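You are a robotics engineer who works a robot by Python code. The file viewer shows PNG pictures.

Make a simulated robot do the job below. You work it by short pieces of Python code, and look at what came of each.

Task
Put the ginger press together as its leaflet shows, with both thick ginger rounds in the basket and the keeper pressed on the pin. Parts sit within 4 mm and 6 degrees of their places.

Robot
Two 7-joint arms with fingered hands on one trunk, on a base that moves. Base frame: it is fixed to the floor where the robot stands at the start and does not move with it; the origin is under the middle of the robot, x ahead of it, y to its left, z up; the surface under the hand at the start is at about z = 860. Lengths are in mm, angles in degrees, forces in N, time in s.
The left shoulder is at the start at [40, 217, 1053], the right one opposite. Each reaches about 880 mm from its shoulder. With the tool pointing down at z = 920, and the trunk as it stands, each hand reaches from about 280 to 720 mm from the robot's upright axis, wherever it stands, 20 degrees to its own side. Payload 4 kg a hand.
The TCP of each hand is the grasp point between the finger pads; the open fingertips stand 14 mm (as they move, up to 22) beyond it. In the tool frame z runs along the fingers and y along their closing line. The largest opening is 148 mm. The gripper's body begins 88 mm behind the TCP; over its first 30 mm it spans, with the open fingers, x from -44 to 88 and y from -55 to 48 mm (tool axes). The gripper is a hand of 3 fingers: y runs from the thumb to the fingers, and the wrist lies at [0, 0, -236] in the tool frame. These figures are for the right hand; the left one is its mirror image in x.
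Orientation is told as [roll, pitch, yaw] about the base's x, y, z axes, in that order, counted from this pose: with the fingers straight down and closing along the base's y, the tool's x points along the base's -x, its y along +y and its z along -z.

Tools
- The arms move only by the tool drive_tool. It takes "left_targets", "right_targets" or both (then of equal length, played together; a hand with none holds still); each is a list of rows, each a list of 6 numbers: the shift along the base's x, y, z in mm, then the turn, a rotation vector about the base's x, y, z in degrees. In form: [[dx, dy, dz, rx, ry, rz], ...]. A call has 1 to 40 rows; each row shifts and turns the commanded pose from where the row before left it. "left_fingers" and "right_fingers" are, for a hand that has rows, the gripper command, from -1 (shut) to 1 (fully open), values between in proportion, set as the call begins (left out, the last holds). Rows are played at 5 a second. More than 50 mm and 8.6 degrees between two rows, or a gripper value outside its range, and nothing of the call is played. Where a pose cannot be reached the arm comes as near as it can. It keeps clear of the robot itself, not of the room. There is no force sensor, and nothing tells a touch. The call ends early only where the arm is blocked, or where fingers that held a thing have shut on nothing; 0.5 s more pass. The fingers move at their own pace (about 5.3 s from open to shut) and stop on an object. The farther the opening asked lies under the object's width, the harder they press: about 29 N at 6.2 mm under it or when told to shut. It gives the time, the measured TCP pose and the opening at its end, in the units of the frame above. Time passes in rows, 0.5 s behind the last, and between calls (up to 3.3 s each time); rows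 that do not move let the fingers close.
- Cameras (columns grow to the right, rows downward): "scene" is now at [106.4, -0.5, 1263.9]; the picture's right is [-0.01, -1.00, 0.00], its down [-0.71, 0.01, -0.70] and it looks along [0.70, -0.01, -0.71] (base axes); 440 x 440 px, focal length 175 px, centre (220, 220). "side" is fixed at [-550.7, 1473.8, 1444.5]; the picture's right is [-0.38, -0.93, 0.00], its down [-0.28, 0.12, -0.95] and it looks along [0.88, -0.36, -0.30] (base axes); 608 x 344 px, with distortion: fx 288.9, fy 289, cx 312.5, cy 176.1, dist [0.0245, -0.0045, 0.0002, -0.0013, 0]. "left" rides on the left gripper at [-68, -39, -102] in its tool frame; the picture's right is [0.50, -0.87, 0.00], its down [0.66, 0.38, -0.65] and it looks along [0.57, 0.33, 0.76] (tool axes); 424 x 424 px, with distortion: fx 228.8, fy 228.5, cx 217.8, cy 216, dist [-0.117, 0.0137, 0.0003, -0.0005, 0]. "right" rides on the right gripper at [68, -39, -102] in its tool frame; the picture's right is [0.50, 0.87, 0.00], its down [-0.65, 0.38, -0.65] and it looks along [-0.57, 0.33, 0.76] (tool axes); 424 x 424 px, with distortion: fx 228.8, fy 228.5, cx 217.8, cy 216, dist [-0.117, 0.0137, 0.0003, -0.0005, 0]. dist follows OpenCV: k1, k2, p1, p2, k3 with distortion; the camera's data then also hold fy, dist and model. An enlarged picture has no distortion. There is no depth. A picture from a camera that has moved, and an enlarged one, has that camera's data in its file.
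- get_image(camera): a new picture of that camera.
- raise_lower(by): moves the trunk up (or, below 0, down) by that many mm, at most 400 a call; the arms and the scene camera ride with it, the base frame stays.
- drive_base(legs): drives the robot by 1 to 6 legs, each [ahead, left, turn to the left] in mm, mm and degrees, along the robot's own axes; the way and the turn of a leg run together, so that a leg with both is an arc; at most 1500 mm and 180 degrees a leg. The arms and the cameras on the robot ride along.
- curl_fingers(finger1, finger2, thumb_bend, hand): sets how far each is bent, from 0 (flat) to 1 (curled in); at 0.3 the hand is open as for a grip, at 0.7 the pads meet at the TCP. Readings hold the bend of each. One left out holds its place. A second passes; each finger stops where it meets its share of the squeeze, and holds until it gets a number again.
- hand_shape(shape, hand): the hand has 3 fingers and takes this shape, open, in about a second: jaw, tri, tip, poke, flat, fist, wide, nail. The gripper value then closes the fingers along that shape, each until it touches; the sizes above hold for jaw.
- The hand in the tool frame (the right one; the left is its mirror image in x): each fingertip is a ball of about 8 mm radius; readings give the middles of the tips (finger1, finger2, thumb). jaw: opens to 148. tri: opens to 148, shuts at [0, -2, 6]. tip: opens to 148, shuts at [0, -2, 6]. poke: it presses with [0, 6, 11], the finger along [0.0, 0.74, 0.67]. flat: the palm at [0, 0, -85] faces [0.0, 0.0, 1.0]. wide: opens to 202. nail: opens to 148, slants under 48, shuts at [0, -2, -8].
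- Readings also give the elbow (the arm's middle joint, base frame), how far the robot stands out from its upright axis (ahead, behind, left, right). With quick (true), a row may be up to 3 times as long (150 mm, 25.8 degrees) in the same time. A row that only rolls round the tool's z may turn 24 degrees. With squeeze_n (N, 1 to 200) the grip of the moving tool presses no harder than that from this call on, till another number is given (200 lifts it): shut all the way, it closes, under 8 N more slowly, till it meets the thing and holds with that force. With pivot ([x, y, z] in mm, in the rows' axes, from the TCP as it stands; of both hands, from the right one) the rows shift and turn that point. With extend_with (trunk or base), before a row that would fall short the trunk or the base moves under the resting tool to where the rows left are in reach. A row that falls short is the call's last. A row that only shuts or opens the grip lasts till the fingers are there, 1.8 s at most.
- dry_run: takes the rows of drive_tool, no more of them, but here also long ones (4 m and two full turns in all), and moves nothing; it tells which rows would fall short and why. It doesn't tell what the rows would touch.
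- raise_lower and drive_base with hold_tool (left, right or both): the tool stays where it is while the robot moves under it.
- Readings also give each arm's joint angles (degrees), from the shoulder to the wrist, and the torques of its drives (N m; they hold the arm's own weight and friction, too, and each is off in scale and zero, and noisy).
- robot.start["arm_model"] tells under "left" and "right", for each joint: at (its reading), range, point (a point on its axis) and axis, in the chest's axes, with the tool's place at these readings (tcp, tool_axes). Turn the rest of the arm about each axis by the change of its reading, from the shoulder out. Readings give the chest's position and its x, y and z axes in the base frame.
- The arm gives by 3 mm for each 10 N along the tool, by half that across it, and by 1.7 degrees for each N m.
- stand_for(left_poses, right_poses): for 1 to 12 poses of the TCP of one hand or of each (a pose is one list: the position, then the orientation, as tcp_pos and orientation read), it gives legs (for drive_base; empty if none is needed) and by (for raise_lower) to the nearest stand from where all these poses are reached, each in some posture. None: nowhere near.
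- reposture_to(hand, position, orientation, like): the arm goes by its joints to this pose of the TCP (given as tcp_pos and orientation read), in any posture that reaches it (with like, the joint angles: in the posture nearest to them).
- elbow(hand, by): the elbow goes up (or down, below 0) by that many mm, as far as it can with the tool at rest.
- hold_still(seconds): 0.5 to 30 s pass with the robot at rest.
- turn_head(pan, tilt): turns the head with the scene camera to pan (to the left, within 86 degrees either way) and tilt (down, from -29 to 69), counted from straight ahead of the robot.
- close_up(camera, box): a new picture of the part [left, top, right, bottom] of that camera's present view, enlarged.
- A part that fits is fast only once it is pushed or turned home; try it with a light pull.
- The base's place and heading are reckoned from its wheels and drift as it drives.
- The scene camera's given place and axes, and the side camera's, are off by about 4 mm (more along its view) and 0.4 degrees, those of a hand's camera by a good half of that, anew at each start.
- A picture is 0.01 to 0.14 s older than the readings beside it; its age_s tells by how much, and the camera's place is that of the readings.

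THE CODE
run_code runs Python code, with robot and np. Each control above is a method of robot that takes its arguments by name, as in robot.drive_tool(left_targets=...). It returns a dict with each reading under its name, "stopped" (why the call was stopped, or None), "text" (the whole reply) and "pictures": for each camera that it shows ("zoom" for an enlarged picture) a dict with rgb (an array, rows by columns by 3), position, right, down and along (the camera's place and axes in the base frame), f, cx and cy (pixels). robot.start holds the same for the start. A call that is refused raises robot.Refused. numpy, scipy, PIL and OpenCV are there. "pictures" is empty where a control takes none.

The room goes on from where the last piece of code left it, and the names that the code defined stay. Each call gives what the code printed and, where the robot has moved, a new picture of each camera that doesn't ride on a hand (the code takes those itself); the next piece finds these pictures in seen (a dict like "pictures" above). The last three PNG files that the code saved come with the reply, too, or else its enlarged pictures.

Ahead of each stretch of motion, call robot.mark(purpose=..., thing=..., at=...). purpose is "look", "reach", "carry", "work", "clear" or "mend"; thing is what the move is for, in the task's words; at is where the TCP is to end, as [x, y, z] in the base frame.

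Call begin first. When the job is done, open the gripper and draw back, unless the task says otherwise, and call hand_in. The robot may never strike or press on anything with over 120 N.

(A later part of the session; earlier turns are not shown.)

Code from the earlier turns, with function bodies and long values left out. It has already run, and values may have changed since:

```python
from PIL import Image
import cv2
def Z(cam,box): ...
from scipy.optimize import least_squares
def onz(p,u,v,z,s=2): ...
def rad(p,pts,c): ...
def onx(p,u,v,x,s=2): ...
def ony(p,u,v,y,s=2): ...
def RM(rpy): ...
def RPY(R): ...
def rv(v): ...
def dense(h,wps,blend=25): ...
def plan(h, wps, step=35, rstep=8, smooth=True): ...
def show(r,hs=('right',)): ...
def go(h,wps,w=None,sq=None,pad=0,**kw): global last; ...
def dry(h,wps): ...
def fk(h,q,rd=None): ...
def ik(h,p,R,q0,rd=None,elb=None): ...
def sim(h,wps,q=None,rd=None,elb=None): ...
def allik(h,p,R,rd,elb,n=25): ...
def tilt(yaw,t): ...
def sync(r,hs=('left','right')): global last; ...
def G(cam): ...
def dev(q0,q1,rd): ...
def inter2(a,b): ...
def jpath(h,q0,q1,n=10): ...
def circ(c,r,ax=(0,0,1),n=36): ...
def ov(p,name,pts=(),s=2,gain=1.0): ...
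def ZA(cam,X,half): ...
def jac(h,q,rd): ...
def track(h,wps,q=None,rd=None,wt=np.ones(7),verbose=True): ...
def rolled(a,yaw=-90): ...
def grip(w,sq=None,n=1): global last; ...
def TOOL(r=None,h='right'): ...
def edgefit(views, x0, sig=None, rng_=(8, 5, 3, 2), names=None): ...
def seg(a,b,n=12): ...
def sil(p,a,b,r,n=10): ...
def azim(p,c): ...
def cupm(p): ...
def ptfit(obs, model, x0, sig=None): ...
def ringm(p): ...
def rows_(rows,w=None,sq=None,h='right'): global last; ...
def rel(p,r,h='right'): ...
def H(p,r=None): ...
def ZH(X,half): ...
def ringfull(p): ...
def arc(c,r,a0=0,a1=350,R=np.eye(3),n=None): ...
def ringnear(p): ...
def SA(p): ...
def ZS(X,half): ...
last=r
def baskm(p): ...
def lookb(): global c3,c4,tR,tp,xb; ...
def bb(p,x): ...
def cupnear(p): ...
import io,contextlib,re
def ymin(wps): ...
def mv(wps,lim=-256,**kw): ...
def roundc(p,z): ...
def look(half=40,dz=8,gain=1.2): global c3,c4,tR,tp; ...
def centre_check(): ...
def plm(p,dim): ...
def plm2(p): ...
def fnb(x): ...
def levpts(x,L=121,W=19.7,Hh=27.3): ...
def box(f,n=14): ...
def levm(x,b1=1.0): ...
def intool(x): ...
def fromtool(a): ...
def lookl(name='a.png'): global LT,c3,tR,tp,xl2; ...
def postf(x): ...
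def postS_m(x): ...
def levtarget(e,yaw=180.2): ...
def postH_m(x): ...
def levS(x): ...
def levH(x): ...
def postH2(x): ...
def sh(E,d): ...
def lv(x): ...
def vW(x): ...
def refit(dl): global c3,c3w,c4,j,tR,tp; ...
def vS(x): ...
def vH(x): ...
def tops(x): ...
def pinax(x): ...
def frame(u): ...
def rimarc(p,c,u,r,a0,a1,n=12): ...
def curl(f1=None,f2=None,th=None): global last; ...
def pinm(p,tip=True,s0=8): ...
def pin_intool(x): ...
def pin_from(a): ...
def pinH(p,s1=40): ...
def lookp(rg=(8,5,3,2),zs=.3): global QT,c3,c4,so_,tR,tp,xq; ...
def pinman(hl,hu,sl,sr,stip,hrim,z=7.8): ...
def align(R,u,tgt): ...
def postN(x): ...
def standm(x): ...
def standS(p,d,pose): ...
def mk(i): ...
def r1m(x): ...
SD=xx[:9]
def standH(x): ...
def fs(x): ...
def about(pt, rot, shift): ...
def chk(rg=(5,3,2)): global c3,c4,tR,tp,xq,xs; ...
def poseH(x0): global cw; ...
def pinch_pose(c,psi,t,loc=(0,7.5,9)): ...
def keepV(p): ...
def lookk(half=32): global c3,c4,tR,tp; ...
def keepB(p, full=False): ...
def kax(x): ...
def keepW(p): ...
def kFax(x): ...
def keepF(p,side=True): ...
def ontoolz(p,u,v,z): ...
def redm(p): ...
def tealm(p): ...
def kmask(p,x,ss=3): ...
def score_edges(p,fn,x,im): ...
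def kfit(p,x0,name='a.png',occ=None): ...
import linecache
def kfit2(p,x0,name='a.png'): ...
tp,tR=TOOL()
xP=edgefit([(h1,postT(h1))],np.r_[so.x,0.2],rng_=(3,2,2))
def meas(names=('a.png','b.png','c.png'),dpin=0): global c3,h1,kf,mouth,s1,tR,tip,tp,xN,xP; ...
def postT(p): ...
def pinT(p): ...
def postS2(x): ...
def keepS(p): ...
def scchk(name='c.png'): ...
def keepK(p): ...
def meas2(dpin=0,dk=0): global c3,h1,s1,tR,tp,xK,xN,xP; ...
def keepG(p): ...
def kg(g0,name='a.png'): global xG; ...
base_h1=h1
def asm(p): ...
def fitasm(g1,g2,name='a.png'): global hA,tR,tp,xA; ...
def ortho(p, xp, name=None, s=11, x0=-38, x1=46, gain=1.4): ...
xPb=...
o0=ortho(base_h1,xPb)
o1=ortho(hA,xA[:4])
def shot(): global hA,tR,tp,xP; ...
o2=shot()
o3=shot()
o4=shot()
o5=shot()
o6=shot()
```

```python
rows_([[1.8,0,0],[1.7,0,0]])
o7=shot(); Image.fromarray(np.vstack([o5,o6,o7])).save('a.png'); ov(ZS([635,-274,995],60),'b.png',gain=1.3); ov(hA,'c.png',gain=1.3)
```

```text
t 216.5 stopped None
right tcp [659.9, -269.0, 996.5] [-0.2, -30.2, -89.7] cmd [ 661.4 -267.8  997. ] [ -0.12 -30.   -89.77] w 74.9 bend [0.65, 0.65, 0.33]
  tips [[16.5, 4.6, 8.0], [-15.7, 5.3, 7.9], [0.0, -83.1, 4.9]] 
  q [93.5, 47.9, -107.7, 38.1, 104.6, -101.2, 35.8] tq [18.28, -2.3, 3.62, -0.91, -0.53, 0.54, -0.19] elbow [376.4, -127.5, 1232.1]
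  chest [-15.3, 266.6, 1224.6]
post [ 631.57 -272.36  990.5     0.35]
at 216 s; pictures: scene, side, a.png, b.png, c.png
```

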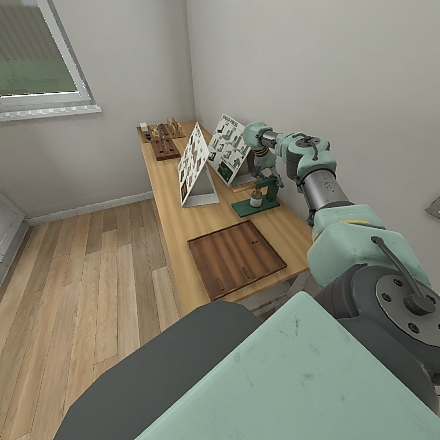

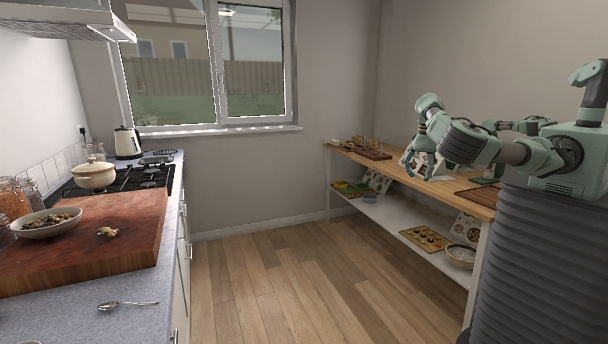

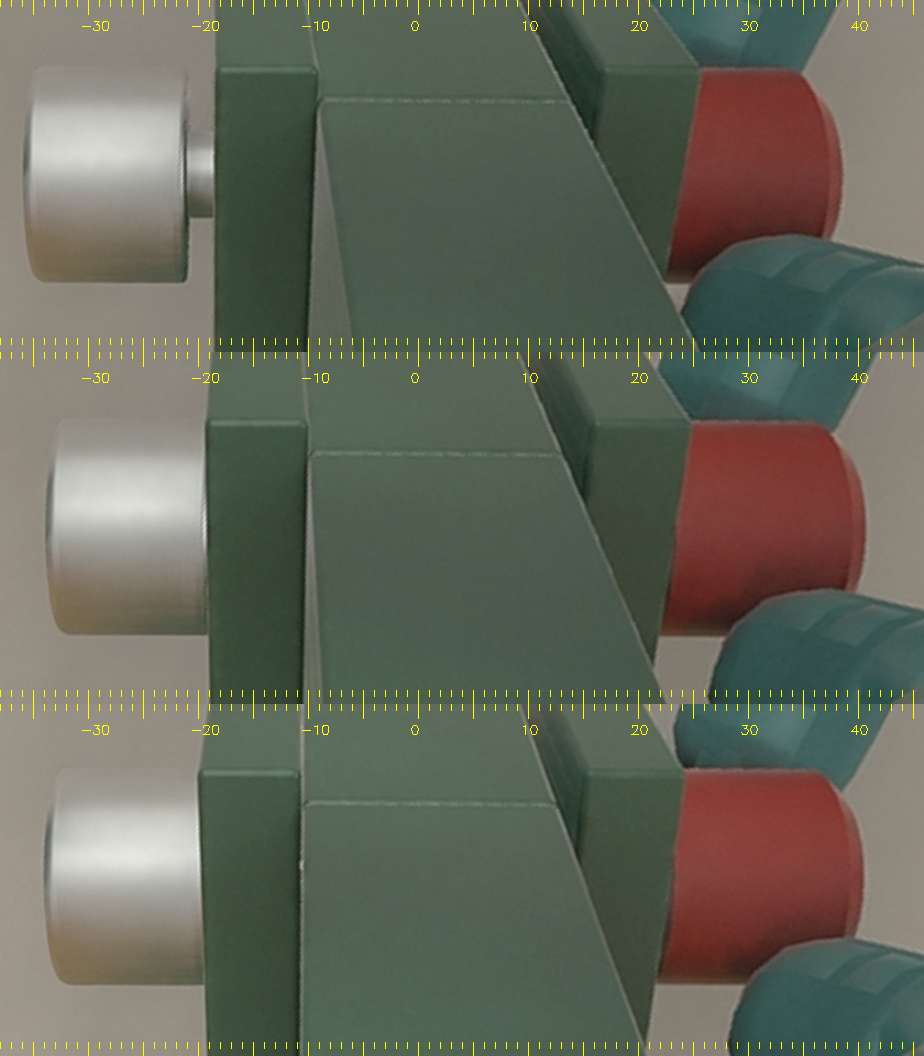

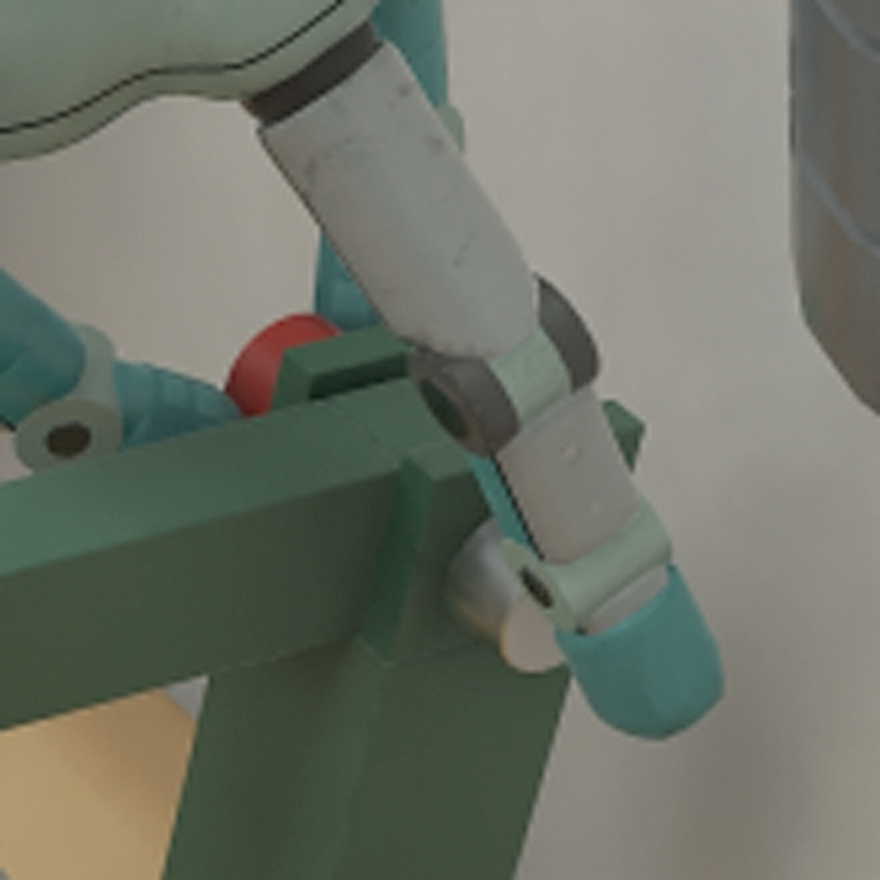

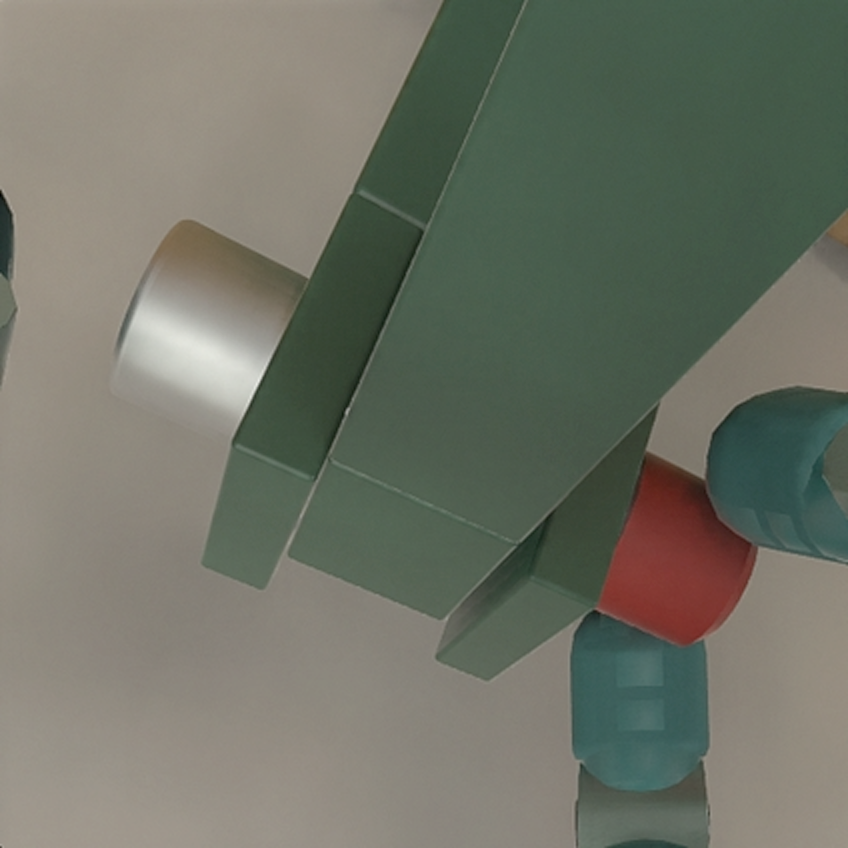

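```python
import os,glob
pics={k:v for k,v in list(globals().items()) if isinstance(v,dict) and 'rgb' in v and 'position' in v}
T=np.array([880,-200,950.])
sel=[]
for k,v in pics.items():
    d=T-np.array(v['position']); D=np.linalg.norm(d); a=np.degrees(np.arccos(d@np.array(v['along'])/D))
    if a<25 and v['f']/D>1.0: sel.append(k); print(k,'dist %.0f ang %.0f f %.0f'%(D,a,v['f']))
print(sorted(glob.glob('*.png')))
th=[cv2.putText(cv2.resize(pics[k]['rgb'],(160,160)).copy(),k,(3,14),0,.5,(255,255,0),1) for k in sel]
while len(th)%6: th.append(np.zeros((160,160,3),np.uint8))
Image.fromarray(np.vstack([np.hstack(th[i:i+6]) for i in range(0,len(th),6)])).save('a.png')
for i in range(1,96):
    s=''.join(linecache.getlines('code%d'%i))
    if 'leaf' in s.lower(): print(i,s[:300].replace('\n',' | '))
```

```text
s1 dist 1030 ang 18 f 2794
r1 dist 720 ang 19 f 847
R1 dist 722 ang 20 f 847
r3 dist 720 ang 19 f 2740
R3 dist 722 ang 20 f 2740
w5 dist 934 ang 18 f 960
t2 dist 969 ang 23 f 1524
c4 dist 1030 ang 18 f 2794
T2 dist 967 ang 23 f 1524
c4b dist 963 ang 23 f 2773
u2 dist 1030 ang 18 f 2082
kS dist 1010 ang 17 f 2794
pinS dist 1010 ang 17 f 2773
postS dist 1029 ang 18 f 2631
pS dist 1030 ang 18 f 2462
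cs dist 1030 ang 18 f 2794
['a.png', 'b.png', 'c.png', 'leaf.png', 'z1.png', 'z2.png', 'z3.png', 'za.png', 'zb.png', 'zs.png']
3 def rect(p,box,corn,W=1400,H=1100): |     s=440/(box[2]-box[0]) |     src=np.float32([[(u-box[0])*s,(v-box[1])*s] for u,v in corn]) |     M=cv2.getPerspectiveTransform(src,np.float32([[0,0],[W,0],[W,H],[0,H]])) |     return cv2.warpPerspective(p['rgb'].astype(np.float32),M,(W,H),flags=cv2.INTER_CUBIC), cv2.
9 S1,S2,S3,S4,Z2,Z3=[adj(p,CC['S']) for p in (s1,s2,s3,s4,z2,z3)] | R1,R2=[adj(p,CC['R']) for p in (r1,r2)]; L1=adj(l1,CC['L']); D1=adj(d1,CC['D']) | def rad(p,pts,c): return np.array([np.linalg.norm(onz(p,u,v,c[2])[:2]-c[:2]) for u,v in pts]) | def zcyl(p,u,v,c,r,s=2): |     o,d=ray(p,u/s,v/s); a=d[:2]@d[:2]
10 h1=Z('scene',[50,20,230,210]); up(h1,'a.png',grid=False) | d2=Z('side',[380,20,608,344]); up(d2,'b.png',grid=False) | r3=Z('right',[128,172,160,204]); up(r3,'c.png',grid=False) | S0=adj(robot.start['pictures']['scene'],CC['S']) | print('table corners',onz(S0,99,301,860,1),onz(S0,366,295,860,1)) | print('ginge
at 216 s; pictures: a.png
```

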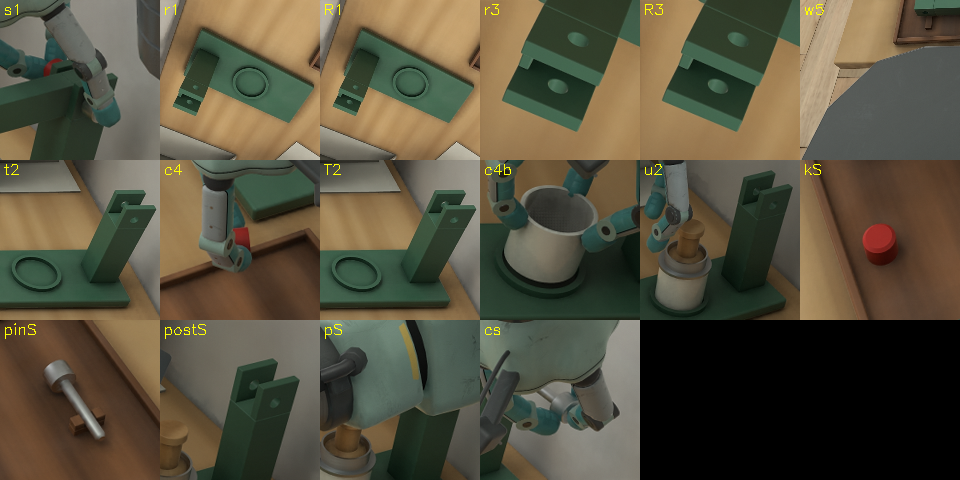

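```python
Image.open('leaf.png').save('a.png')
pL=G('right'); ov(pL,'b.png',gain=1.2)
zl=Z('scene',[205,105,285,185]); ov(zl,'c.png',gain=1.2)
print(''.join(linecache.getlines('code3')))
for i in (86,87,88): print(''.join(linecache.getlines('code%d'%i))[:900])
```

```text
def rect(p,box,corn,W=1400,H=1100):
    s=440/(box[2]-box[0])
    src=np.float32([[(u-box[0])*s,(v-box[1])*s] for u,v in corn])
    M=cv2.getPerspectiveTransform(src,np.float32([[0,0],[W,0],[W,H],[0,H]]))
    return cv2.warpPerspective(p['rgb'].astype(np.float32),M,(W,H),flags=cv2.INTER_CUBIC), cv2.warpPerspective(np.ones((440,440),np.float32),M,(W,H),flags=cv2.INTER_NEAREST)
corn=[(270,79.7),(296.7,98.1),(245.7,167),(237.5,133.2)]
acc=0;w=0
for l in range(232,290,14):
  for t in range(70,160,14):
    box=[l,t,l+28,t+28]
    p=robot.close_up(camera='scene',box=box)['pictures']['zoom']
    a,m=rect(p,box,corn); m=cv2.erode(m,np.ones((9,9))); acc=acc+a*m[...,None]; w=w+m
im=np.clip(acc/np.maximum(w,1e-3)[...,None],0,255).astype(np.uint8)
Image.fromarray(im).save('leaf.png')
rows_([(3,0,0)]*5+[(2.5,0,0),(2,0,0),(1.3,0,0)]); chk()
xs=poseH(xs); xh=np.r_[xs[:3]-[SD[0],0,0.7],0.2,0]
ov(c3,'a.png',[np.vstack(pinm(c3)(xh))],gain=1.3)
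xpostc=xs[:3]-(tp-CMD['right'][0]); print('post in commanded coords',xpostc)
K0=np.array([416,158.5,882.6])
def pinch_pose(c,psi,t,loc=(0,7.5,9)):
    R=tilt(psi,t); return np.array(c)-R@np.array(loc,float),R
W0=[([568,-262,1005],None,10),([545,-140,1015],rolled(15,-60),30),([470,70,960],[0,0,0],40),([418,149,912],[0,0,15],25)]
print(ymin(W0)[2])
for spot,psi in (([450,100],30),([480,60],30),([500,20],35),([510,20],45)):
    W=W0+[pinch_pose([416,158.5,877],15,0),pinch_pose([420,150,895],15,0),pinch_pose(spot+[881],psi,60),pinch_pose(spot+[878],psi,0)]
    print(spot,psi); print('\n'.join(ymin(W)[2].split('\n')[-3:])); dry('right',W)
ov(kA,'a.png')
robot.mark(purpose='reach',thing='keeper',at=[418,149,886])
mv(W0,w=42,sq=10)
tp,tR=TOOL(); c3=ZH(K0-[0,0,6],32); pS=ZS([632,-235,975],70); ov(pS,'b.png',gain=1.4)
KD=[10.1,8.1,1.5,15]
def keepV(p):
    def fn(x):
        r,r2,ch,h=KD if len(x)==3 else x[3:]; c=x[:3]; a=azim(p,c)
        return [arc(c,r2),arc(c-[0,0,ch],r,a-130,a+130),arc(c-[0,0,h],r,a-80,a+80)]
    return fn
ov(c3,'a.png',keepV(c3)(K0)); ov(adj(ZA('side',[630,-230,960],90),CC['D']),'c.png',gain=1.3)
at 216 s; pictures: a.png, b.png, c.png
```

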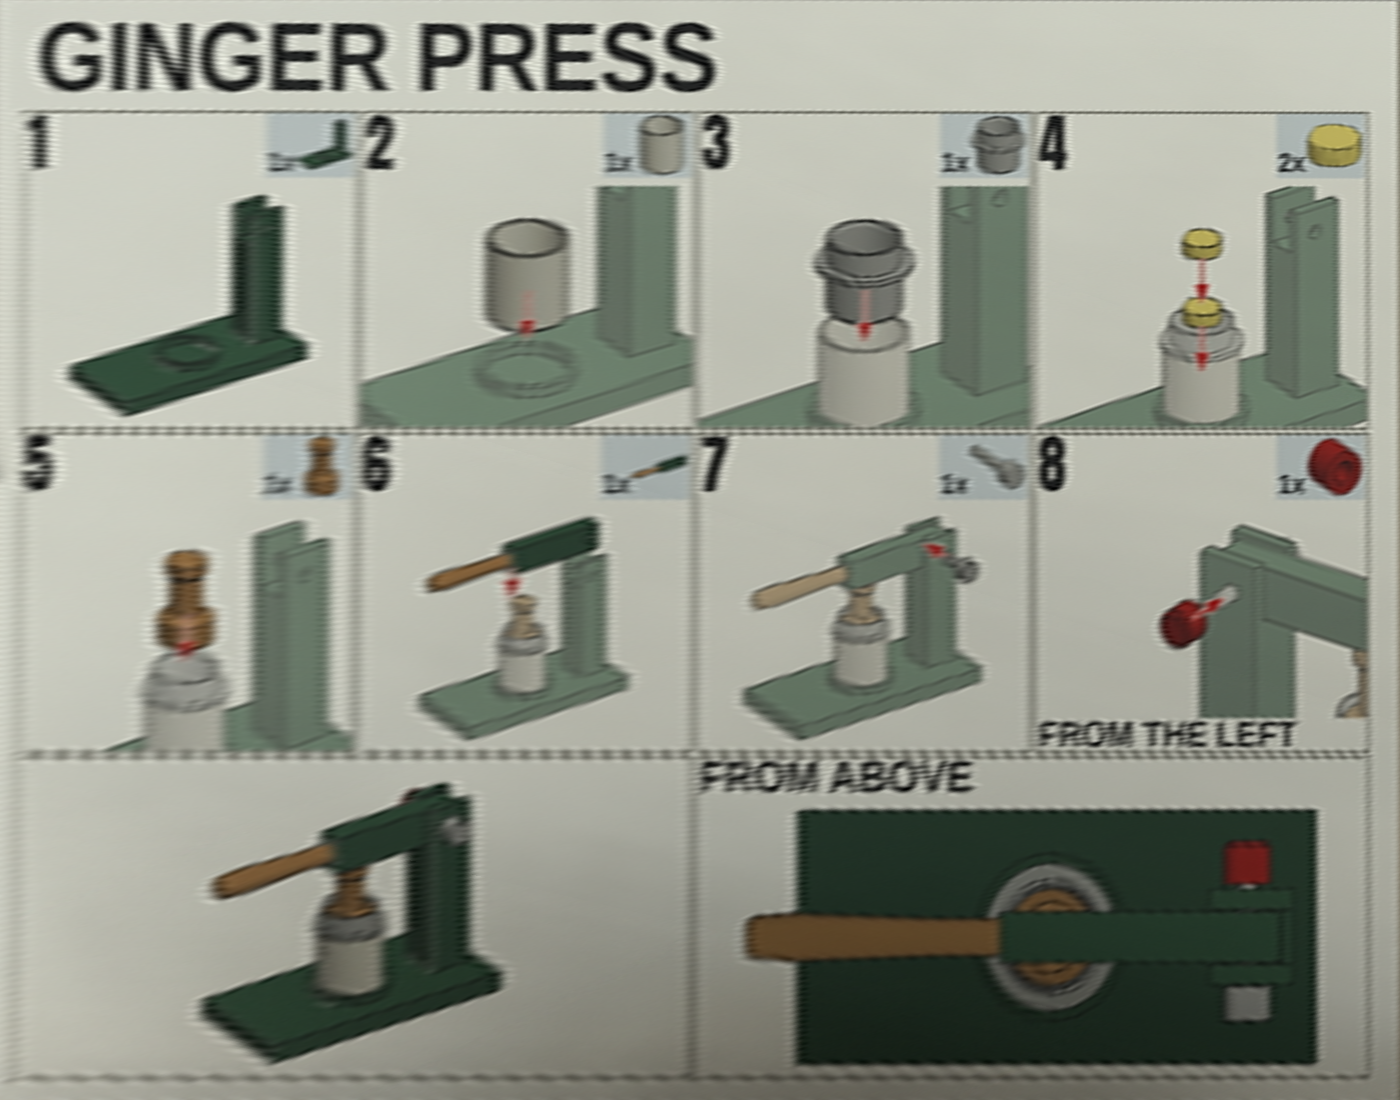

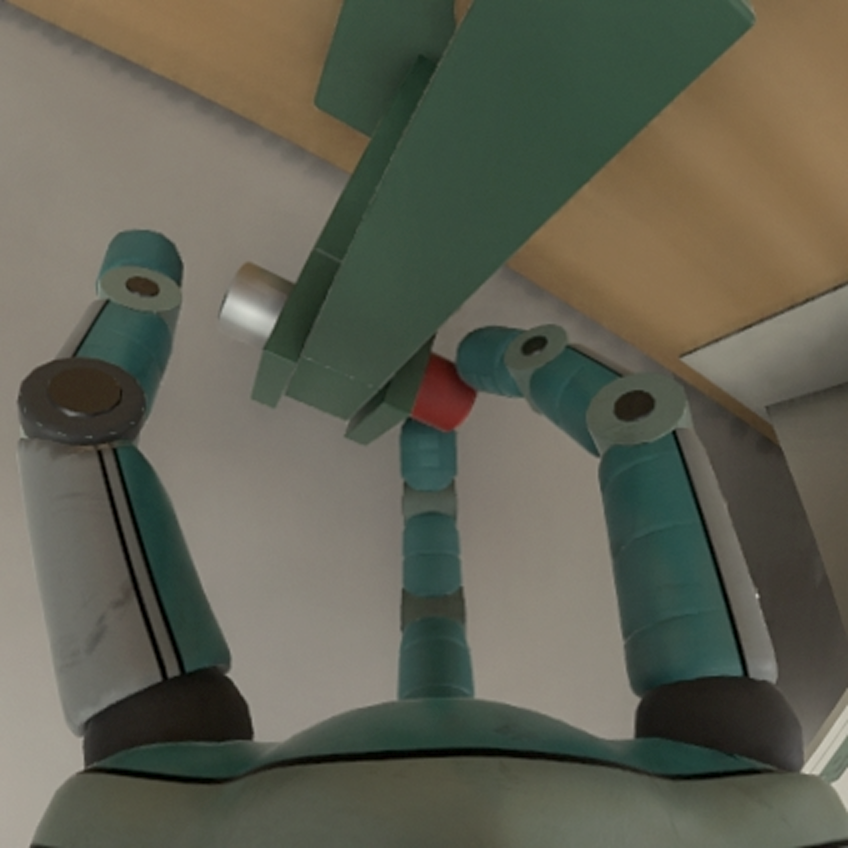

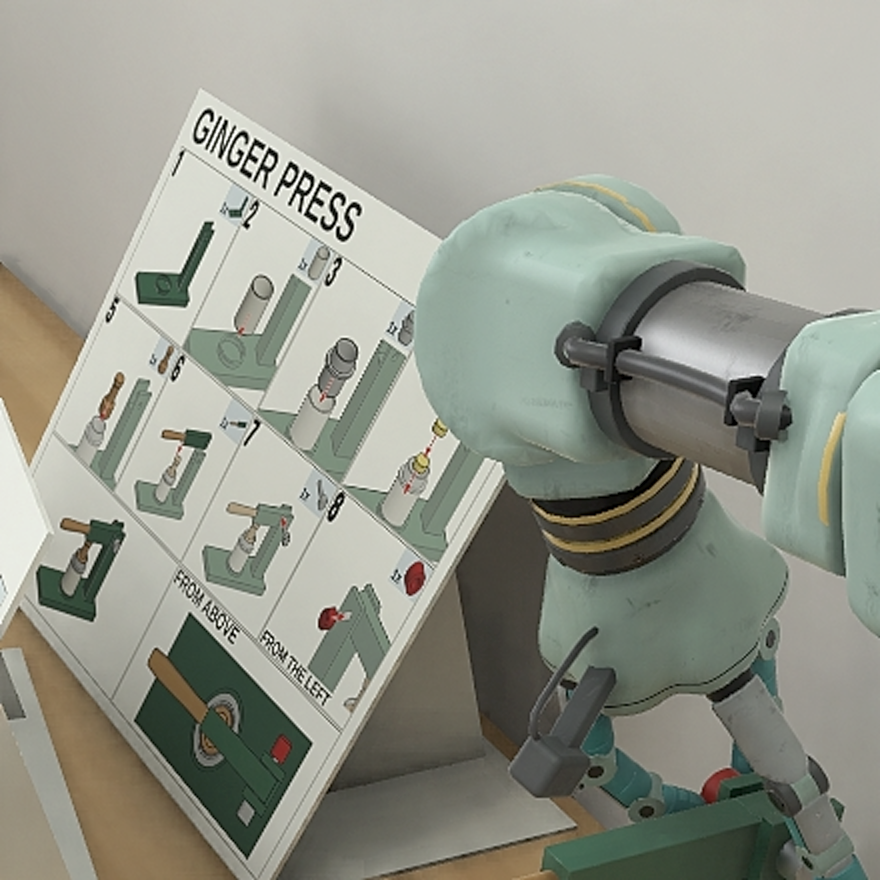

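```python
LF=np.array(Image.open('leaf.png'))[825:1035,1190:1320]
LF=(255*(LF/255.)**(1/1.8)).astype(np.uint8)
im=cv2.resize(np.ascontiguousarray(np.rot90(LF,-1)),None,fx=5,fy=5,interpolation=cv2.INTER_CUBIC); Image.fromarray(im).save('a.png')
zl=Z('scene',[224,169,236,181]); ov(zl,'b.png',gain=1.6)
```

```text
at 216 s; pictures: a.png, b.png
```

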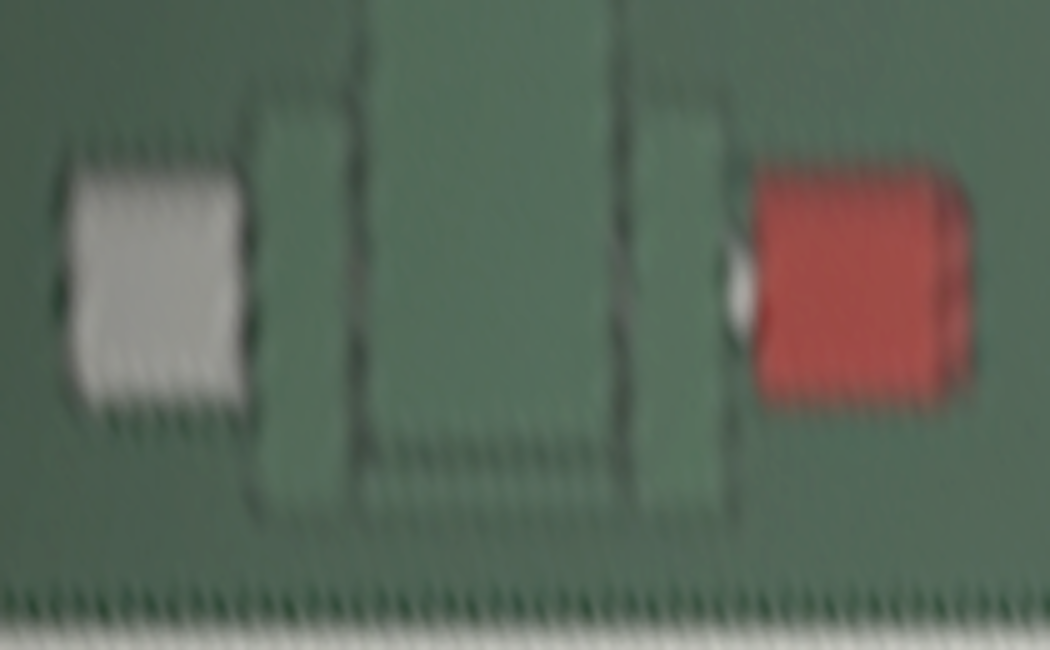

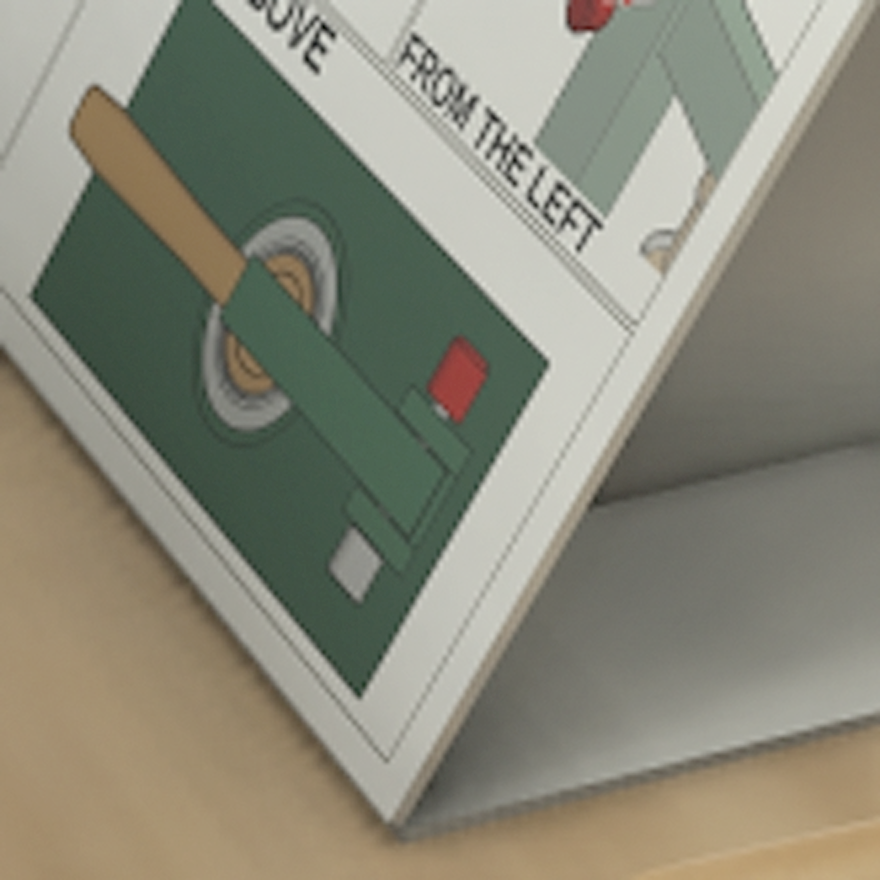

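```python
W1=[([659,-257,1016],None,11),([650,-236,1046],None,22)]
W2=[([585,-160,1075],rv([-16,0,0])@tilt(-76,0)),([500,-70,1085],rv([-5,0,0])@tilt(-60,0))]
print(ymin(W1+W2)[2]); dry('right',W1+W2)
robot.mark(purpose='clear',thing='keeper',at=[500,-70,1085])
curl(0.57,0.57)
o8=shot()
mv(W1)
o9=shot(); Image.fromarray(np.vstack([o0,o8,o9])).save('a.png'); ov(hA,'b.png',gain=1.3)
```

```text
[ 659. -257. 1016.] [  0. -30. -90.] q [  95.   47. -108.   40.  106. -104.   38.] elbow [ 380. -125. 1242.] min y -127
[ 650. -236. 1046.] [  0. -30. -90.] q [ 100.   49. -109.   49.  109. -112.   47.] elbow [ 371. -138. 1262.] min y -138
[ 585. -160. 1075.] [ -4. -16. -75.] q [ 110.   60. -108.   75.  128. -123.   53.] elbow [ 323. -191. 1287.] min y -191
[ 500.  -70. 1085.] [ -3.  -4. -60.] q [ 116.   67. -107.  102.  140. -122.   57.] elbow [ 285. -225. 1289.] min y -225

every row is in reach
right fingertips at the last pose, as now bent (base frame): [[497.0, -56.0, 1075.0], [513.0, -83.0, 1077.0], [428.0, -113.0, 1083.0]]
t 217.8 None bend [0.59, 0.59, 0.33] tips [[23.5, 14.1, 6.1], [-24.1, 12.9, 5.3], [0.0, -83.1, 4.9]] w 84.2
post [ 631.61 -272.42  990.38    0.45]
t 219.3 stopped None
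right tcp [649.5, -238.1, 1045.0] [-0.3, -30.0, -89.7] cmd [ 650. -236. 1046.] [ -0.12 -30.   -89.77] w 88.3 bend [0.56, 0.56, 0.33]
  tips [[29.4, 17.1, 5.3], [-29.2, 16.4, 6.7], [0.0, -83.1, 4.9]] 
  q [100.6, 50.6, -108.0, 50.9, 109.0, -113.1, 48.1] tq [17.32, -2.94, 4.01, -1.05, -0.33, -0.34, -0.2] elbow [368.6, -144.0, 1260.8]
  chest [-13.8, 265.8, 1225.1]
  meas-cmd [-0.5 -2.1 -1. ] pred min y -140.0 pred q [ 100.   50. -109.   50.  109. -112.   48.]
post [ 630.4  -273.83  990.75    0.38]
at 219 s; pictures: scene, side, a.png, b.png
```

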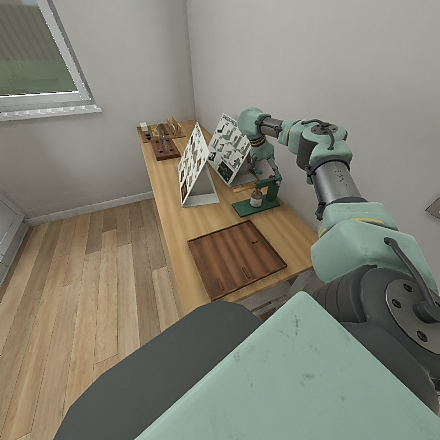

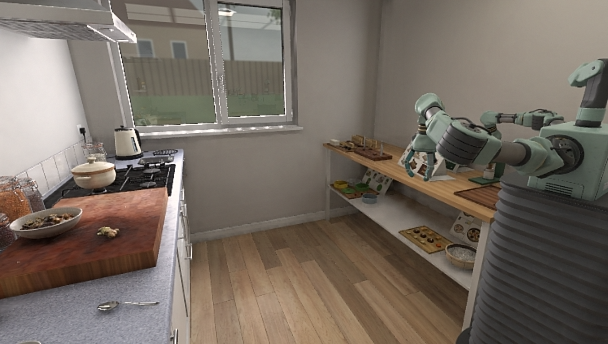

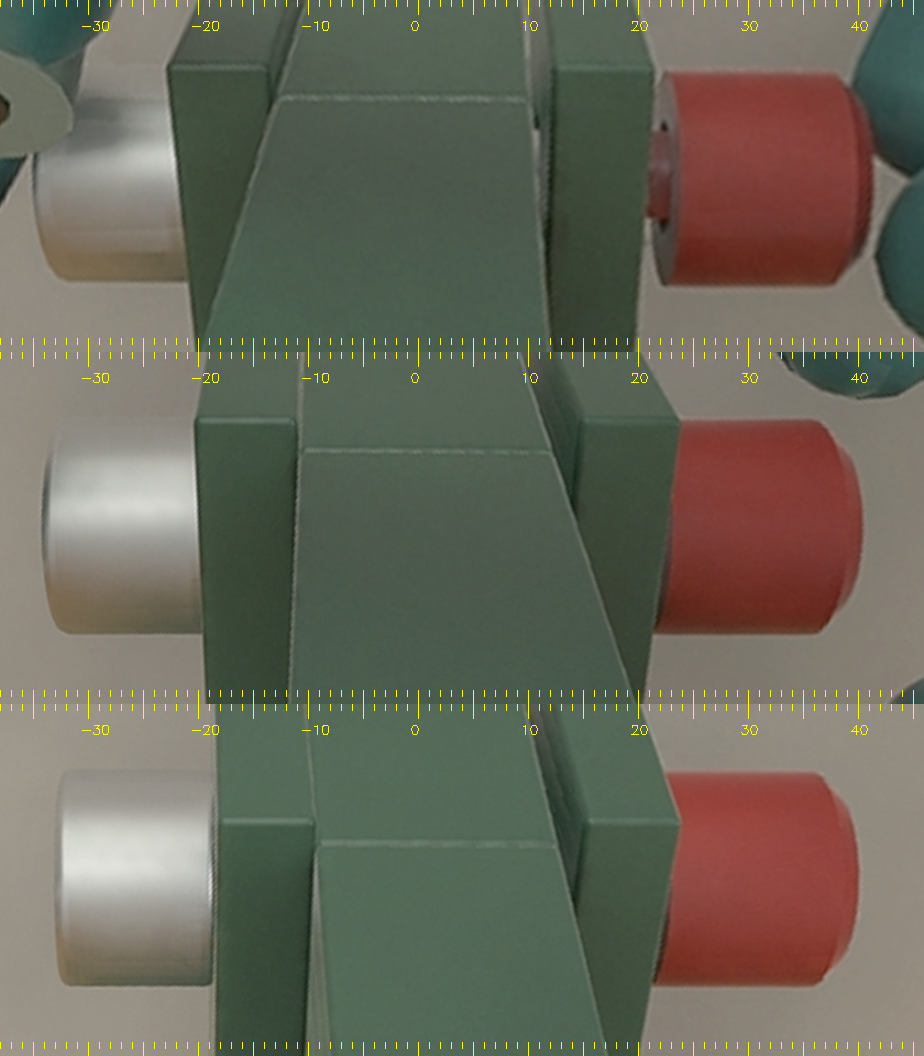

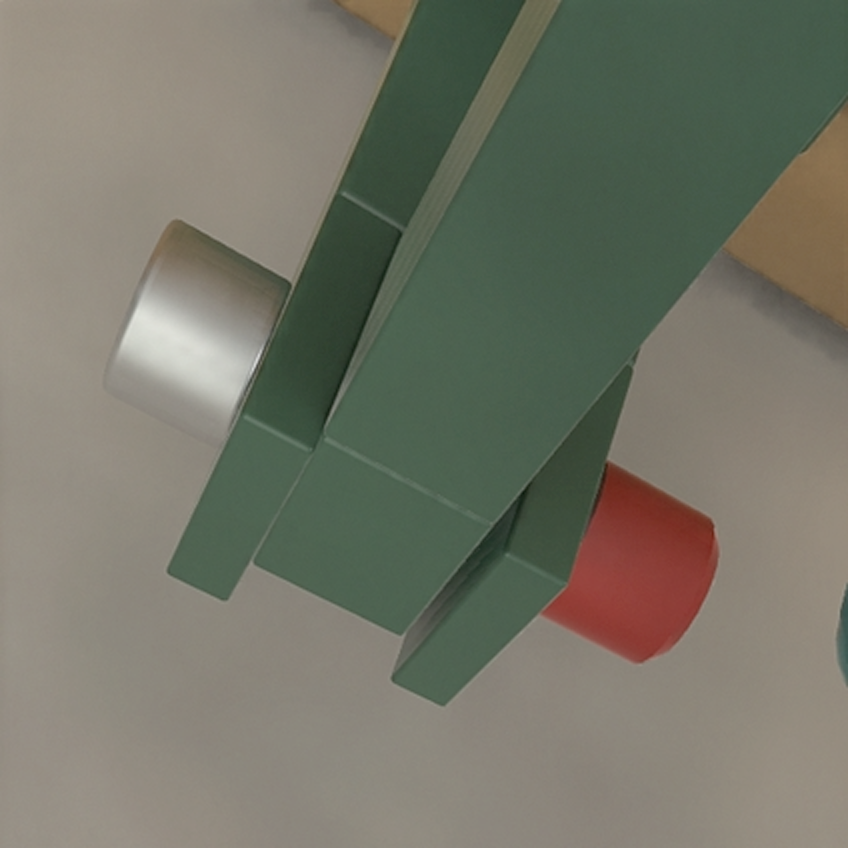

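```python
mv(W2,w=110)
tp,tR=TOOL()
f1=ZH([632,-190,945],135); ov(f1,'a.png',gain=1.3)
f2=ZS([632,-190,945],135); ov(f2,'b.png',gain=1.3)
f3=Z('scene',[125,100,325,300]); ov(f3,'c.png',gain=1.2)
```

```text
t 222.0 stopped None
right tcp [501.4, -71.5, 1085.0] [-2.9, -4.5, -59.9] cmd [ 500.  -70. 1085.] [ -2.5   -4.33 -59.91] w 107.3 bend [0.4, 0.41, 0.41]
  tips [[53.8, 31.8, 5.6], [-53.9, 31.3, 5.7], [-0.5, -62.9, 6.4]] 
  q [117.1, 67.8, -108.0, 102.0, 139.9, -122.4, 57.2] tq [12.4, -6.02, 6.13, -0.58, -0.1, -0.01, -0.12] elbow [281.2, -225.7, 1292.2]
  chest [-15.0, 265.9, 1224.6]
  meas-cmd [ 1.4 -1.5  0. ] pred min y -226.0 pred q [ 115.   68. -106.  102.  140. -123.   58.]
at 222 s; pictures: scene, side, a.png, b.png, c.png
```

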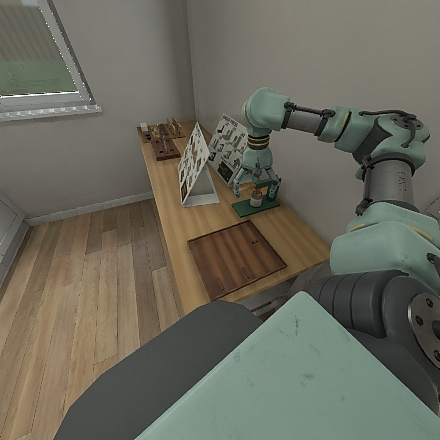

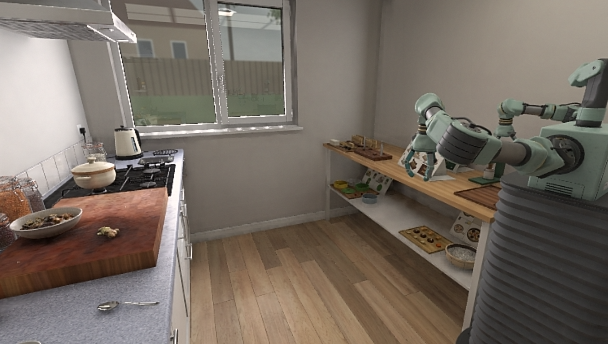

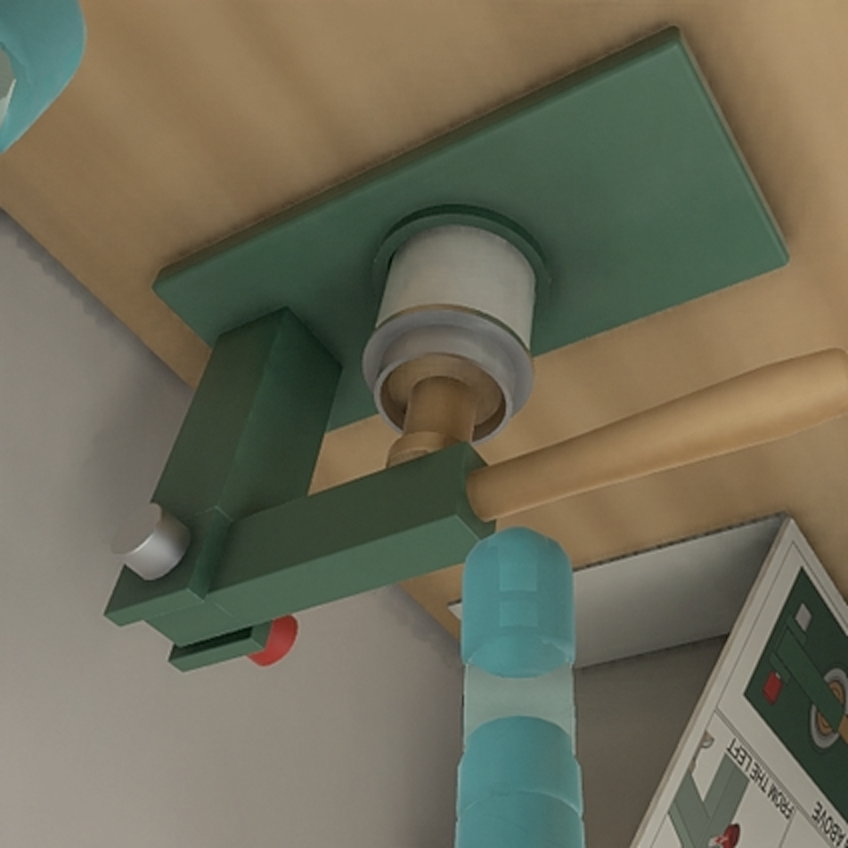

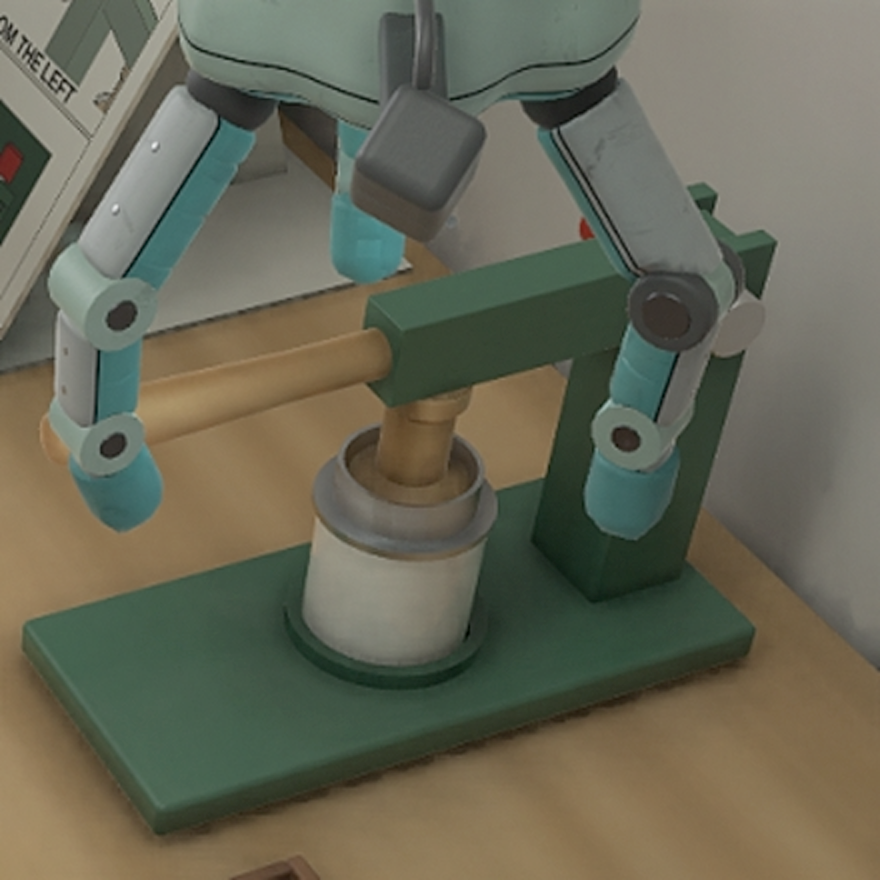

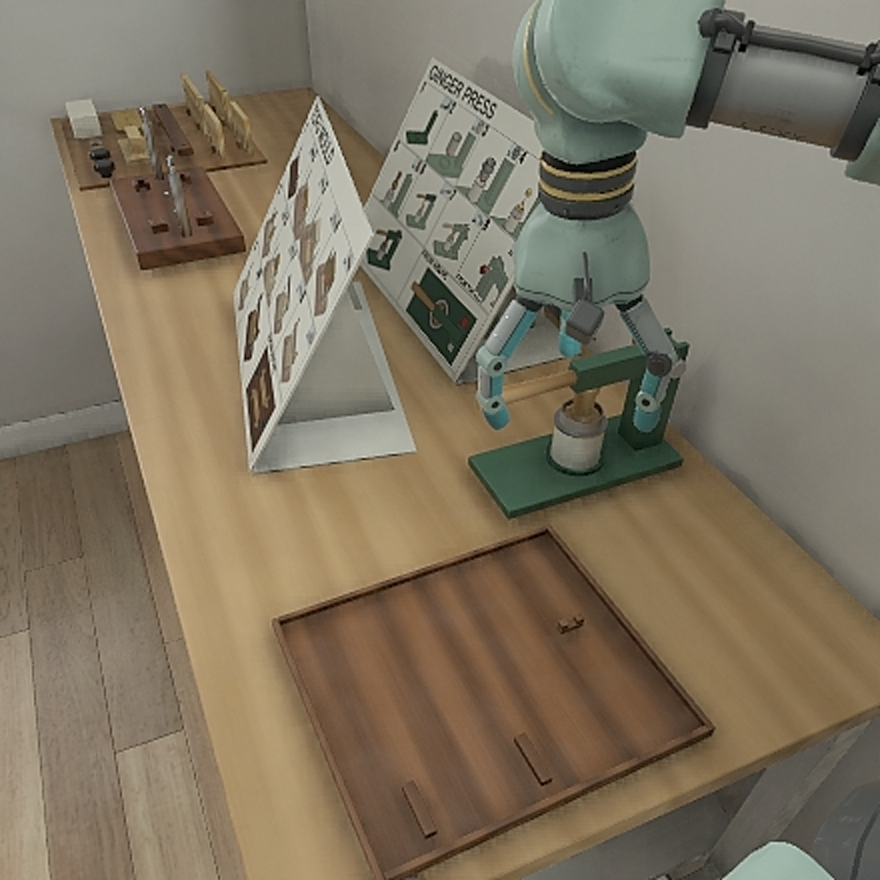

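```python
fA=ZH([632,-205,945],105)
with contextlib.redirect_stdout(io.StringIO()):
    xs2=edgefit([(fA,lambda x:standH(x)[:7])],np.r_[631.5,-273.3,990.5,0,0,0.2],sig=[2,2,2,.2,.2,.4],rng_=(7,5,3,2))
print('stand',xs2)
Rs=rv(xs2[3:6]); F=lambda a,b,c:xs2[:3]+Rs@[a,b,c]; INV=lambda X:Rs.T@(X-xs2[:3]); zb,yc=SD[7],SD[8]; up_=Rs[:,2]
def circfit(p,uvs,z):
    X=np.array([INV(onz(p,u,v,z)) for u,v in uvs]); so=least_squares(lambda x:np.linalg.norm(X[:,:2]-x[:2],axis=1)-x[2],[0,yc,20]); return so.x
ov(fA,'a.png',standH(xs2)+[seg(F(0,yc,-zb),F(0,yc,-10),30),seg(F(-10,-12,15),F(-10,105,15),40),seg(F(10,-12,15),F(10,105,15),40)],gain=1.3)
fB=ZS([632,-190,935],75); ov(fB,'b.png',[seg(F(0,yc,-zb),F(0,yc,-10),30)],gain=1.3)
```

```text
stand [ 632.59 -274.82  989.47   -0.14    0.34    0.51]
at 222 s; pictures: a.png, b.png
```

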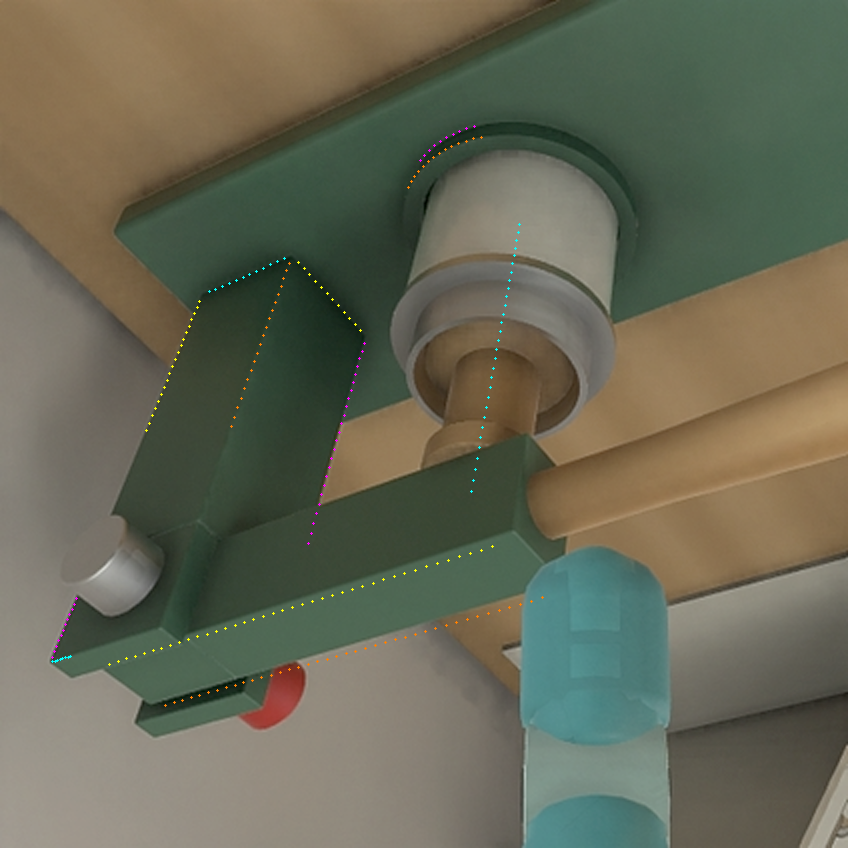

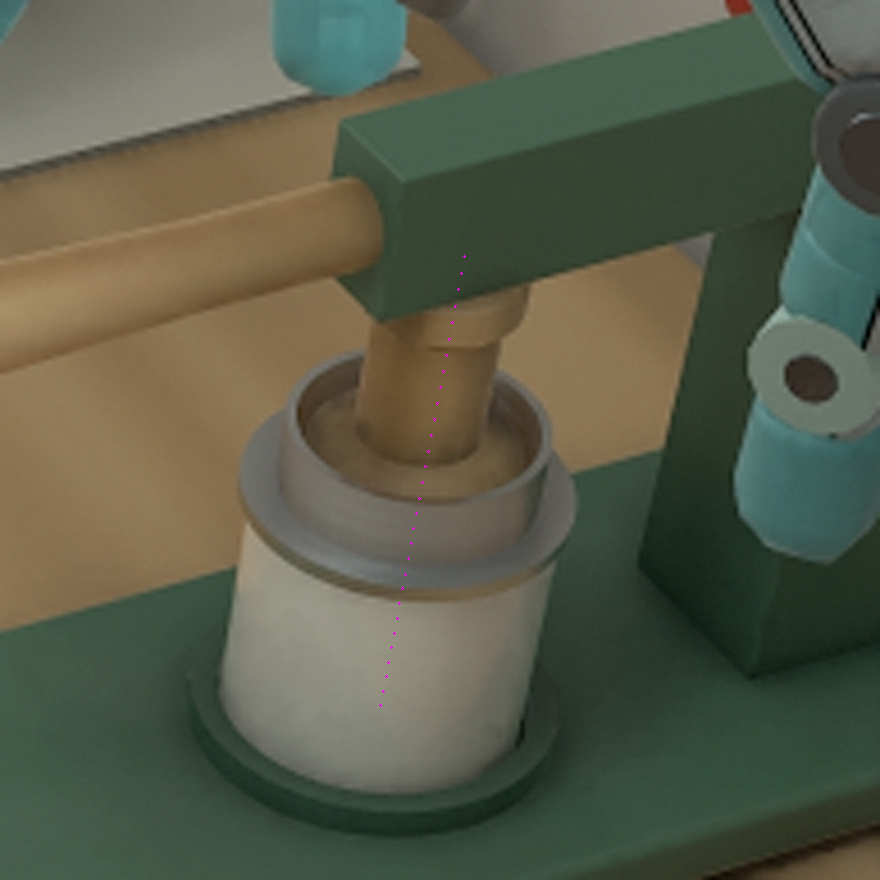

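```python
def levM(Ff,y1,ends=False):
    def fn(x):  # dx at pin, yaw, top z at pin, pitch, half width, block end
        R=rv([0,0,x[1]])@rv([x[3],0,0]); g=lambda a,b,c:Ff(*(R@[a,b,c]+[x[0],0,x[2]]))
        E=[seg(g(-x[4],18,0),g(-x[4],y1,0),30),seg(g(x[4],18,0),g(x[4],y1,0),30)]
        if ends: E+=[seg(g(-x[4],x[5],0),g(0,x[5],0),8),seg(g(-x[4],x[5],0),g(-x[4],x[5],-24),10)]
        return E
    return fn
xl=edgefit([(hA,levM(postf(xP),62)),(base_h1,levM(postf(xPb),58)),(fA,levM(F,98,True))],np.array([-0.3,0.8,14.5,-1,10,112]),sig=[3,3,3,3,1,10],rng_=(9,6,4,3,2),names=['a.png',None,'b.png'])
for y in (0,85,110,215): print(y,'x %.1f  dz %.1f'%(xl[0]-y*np.radians(xl[1]),y*np.radians(xl[3])))
```

```text
fit [ -0.54   0.28  14.88  -0.9    9.82 108.03] med res 0.52 n 193
0 x -0.5  dz -0.0
85 x -1.0  dz -1.3
110 x -1.1  dz -1.7
215 x -1.6  dz -3.4
at 222 s; pictures: a.png, b.png
```

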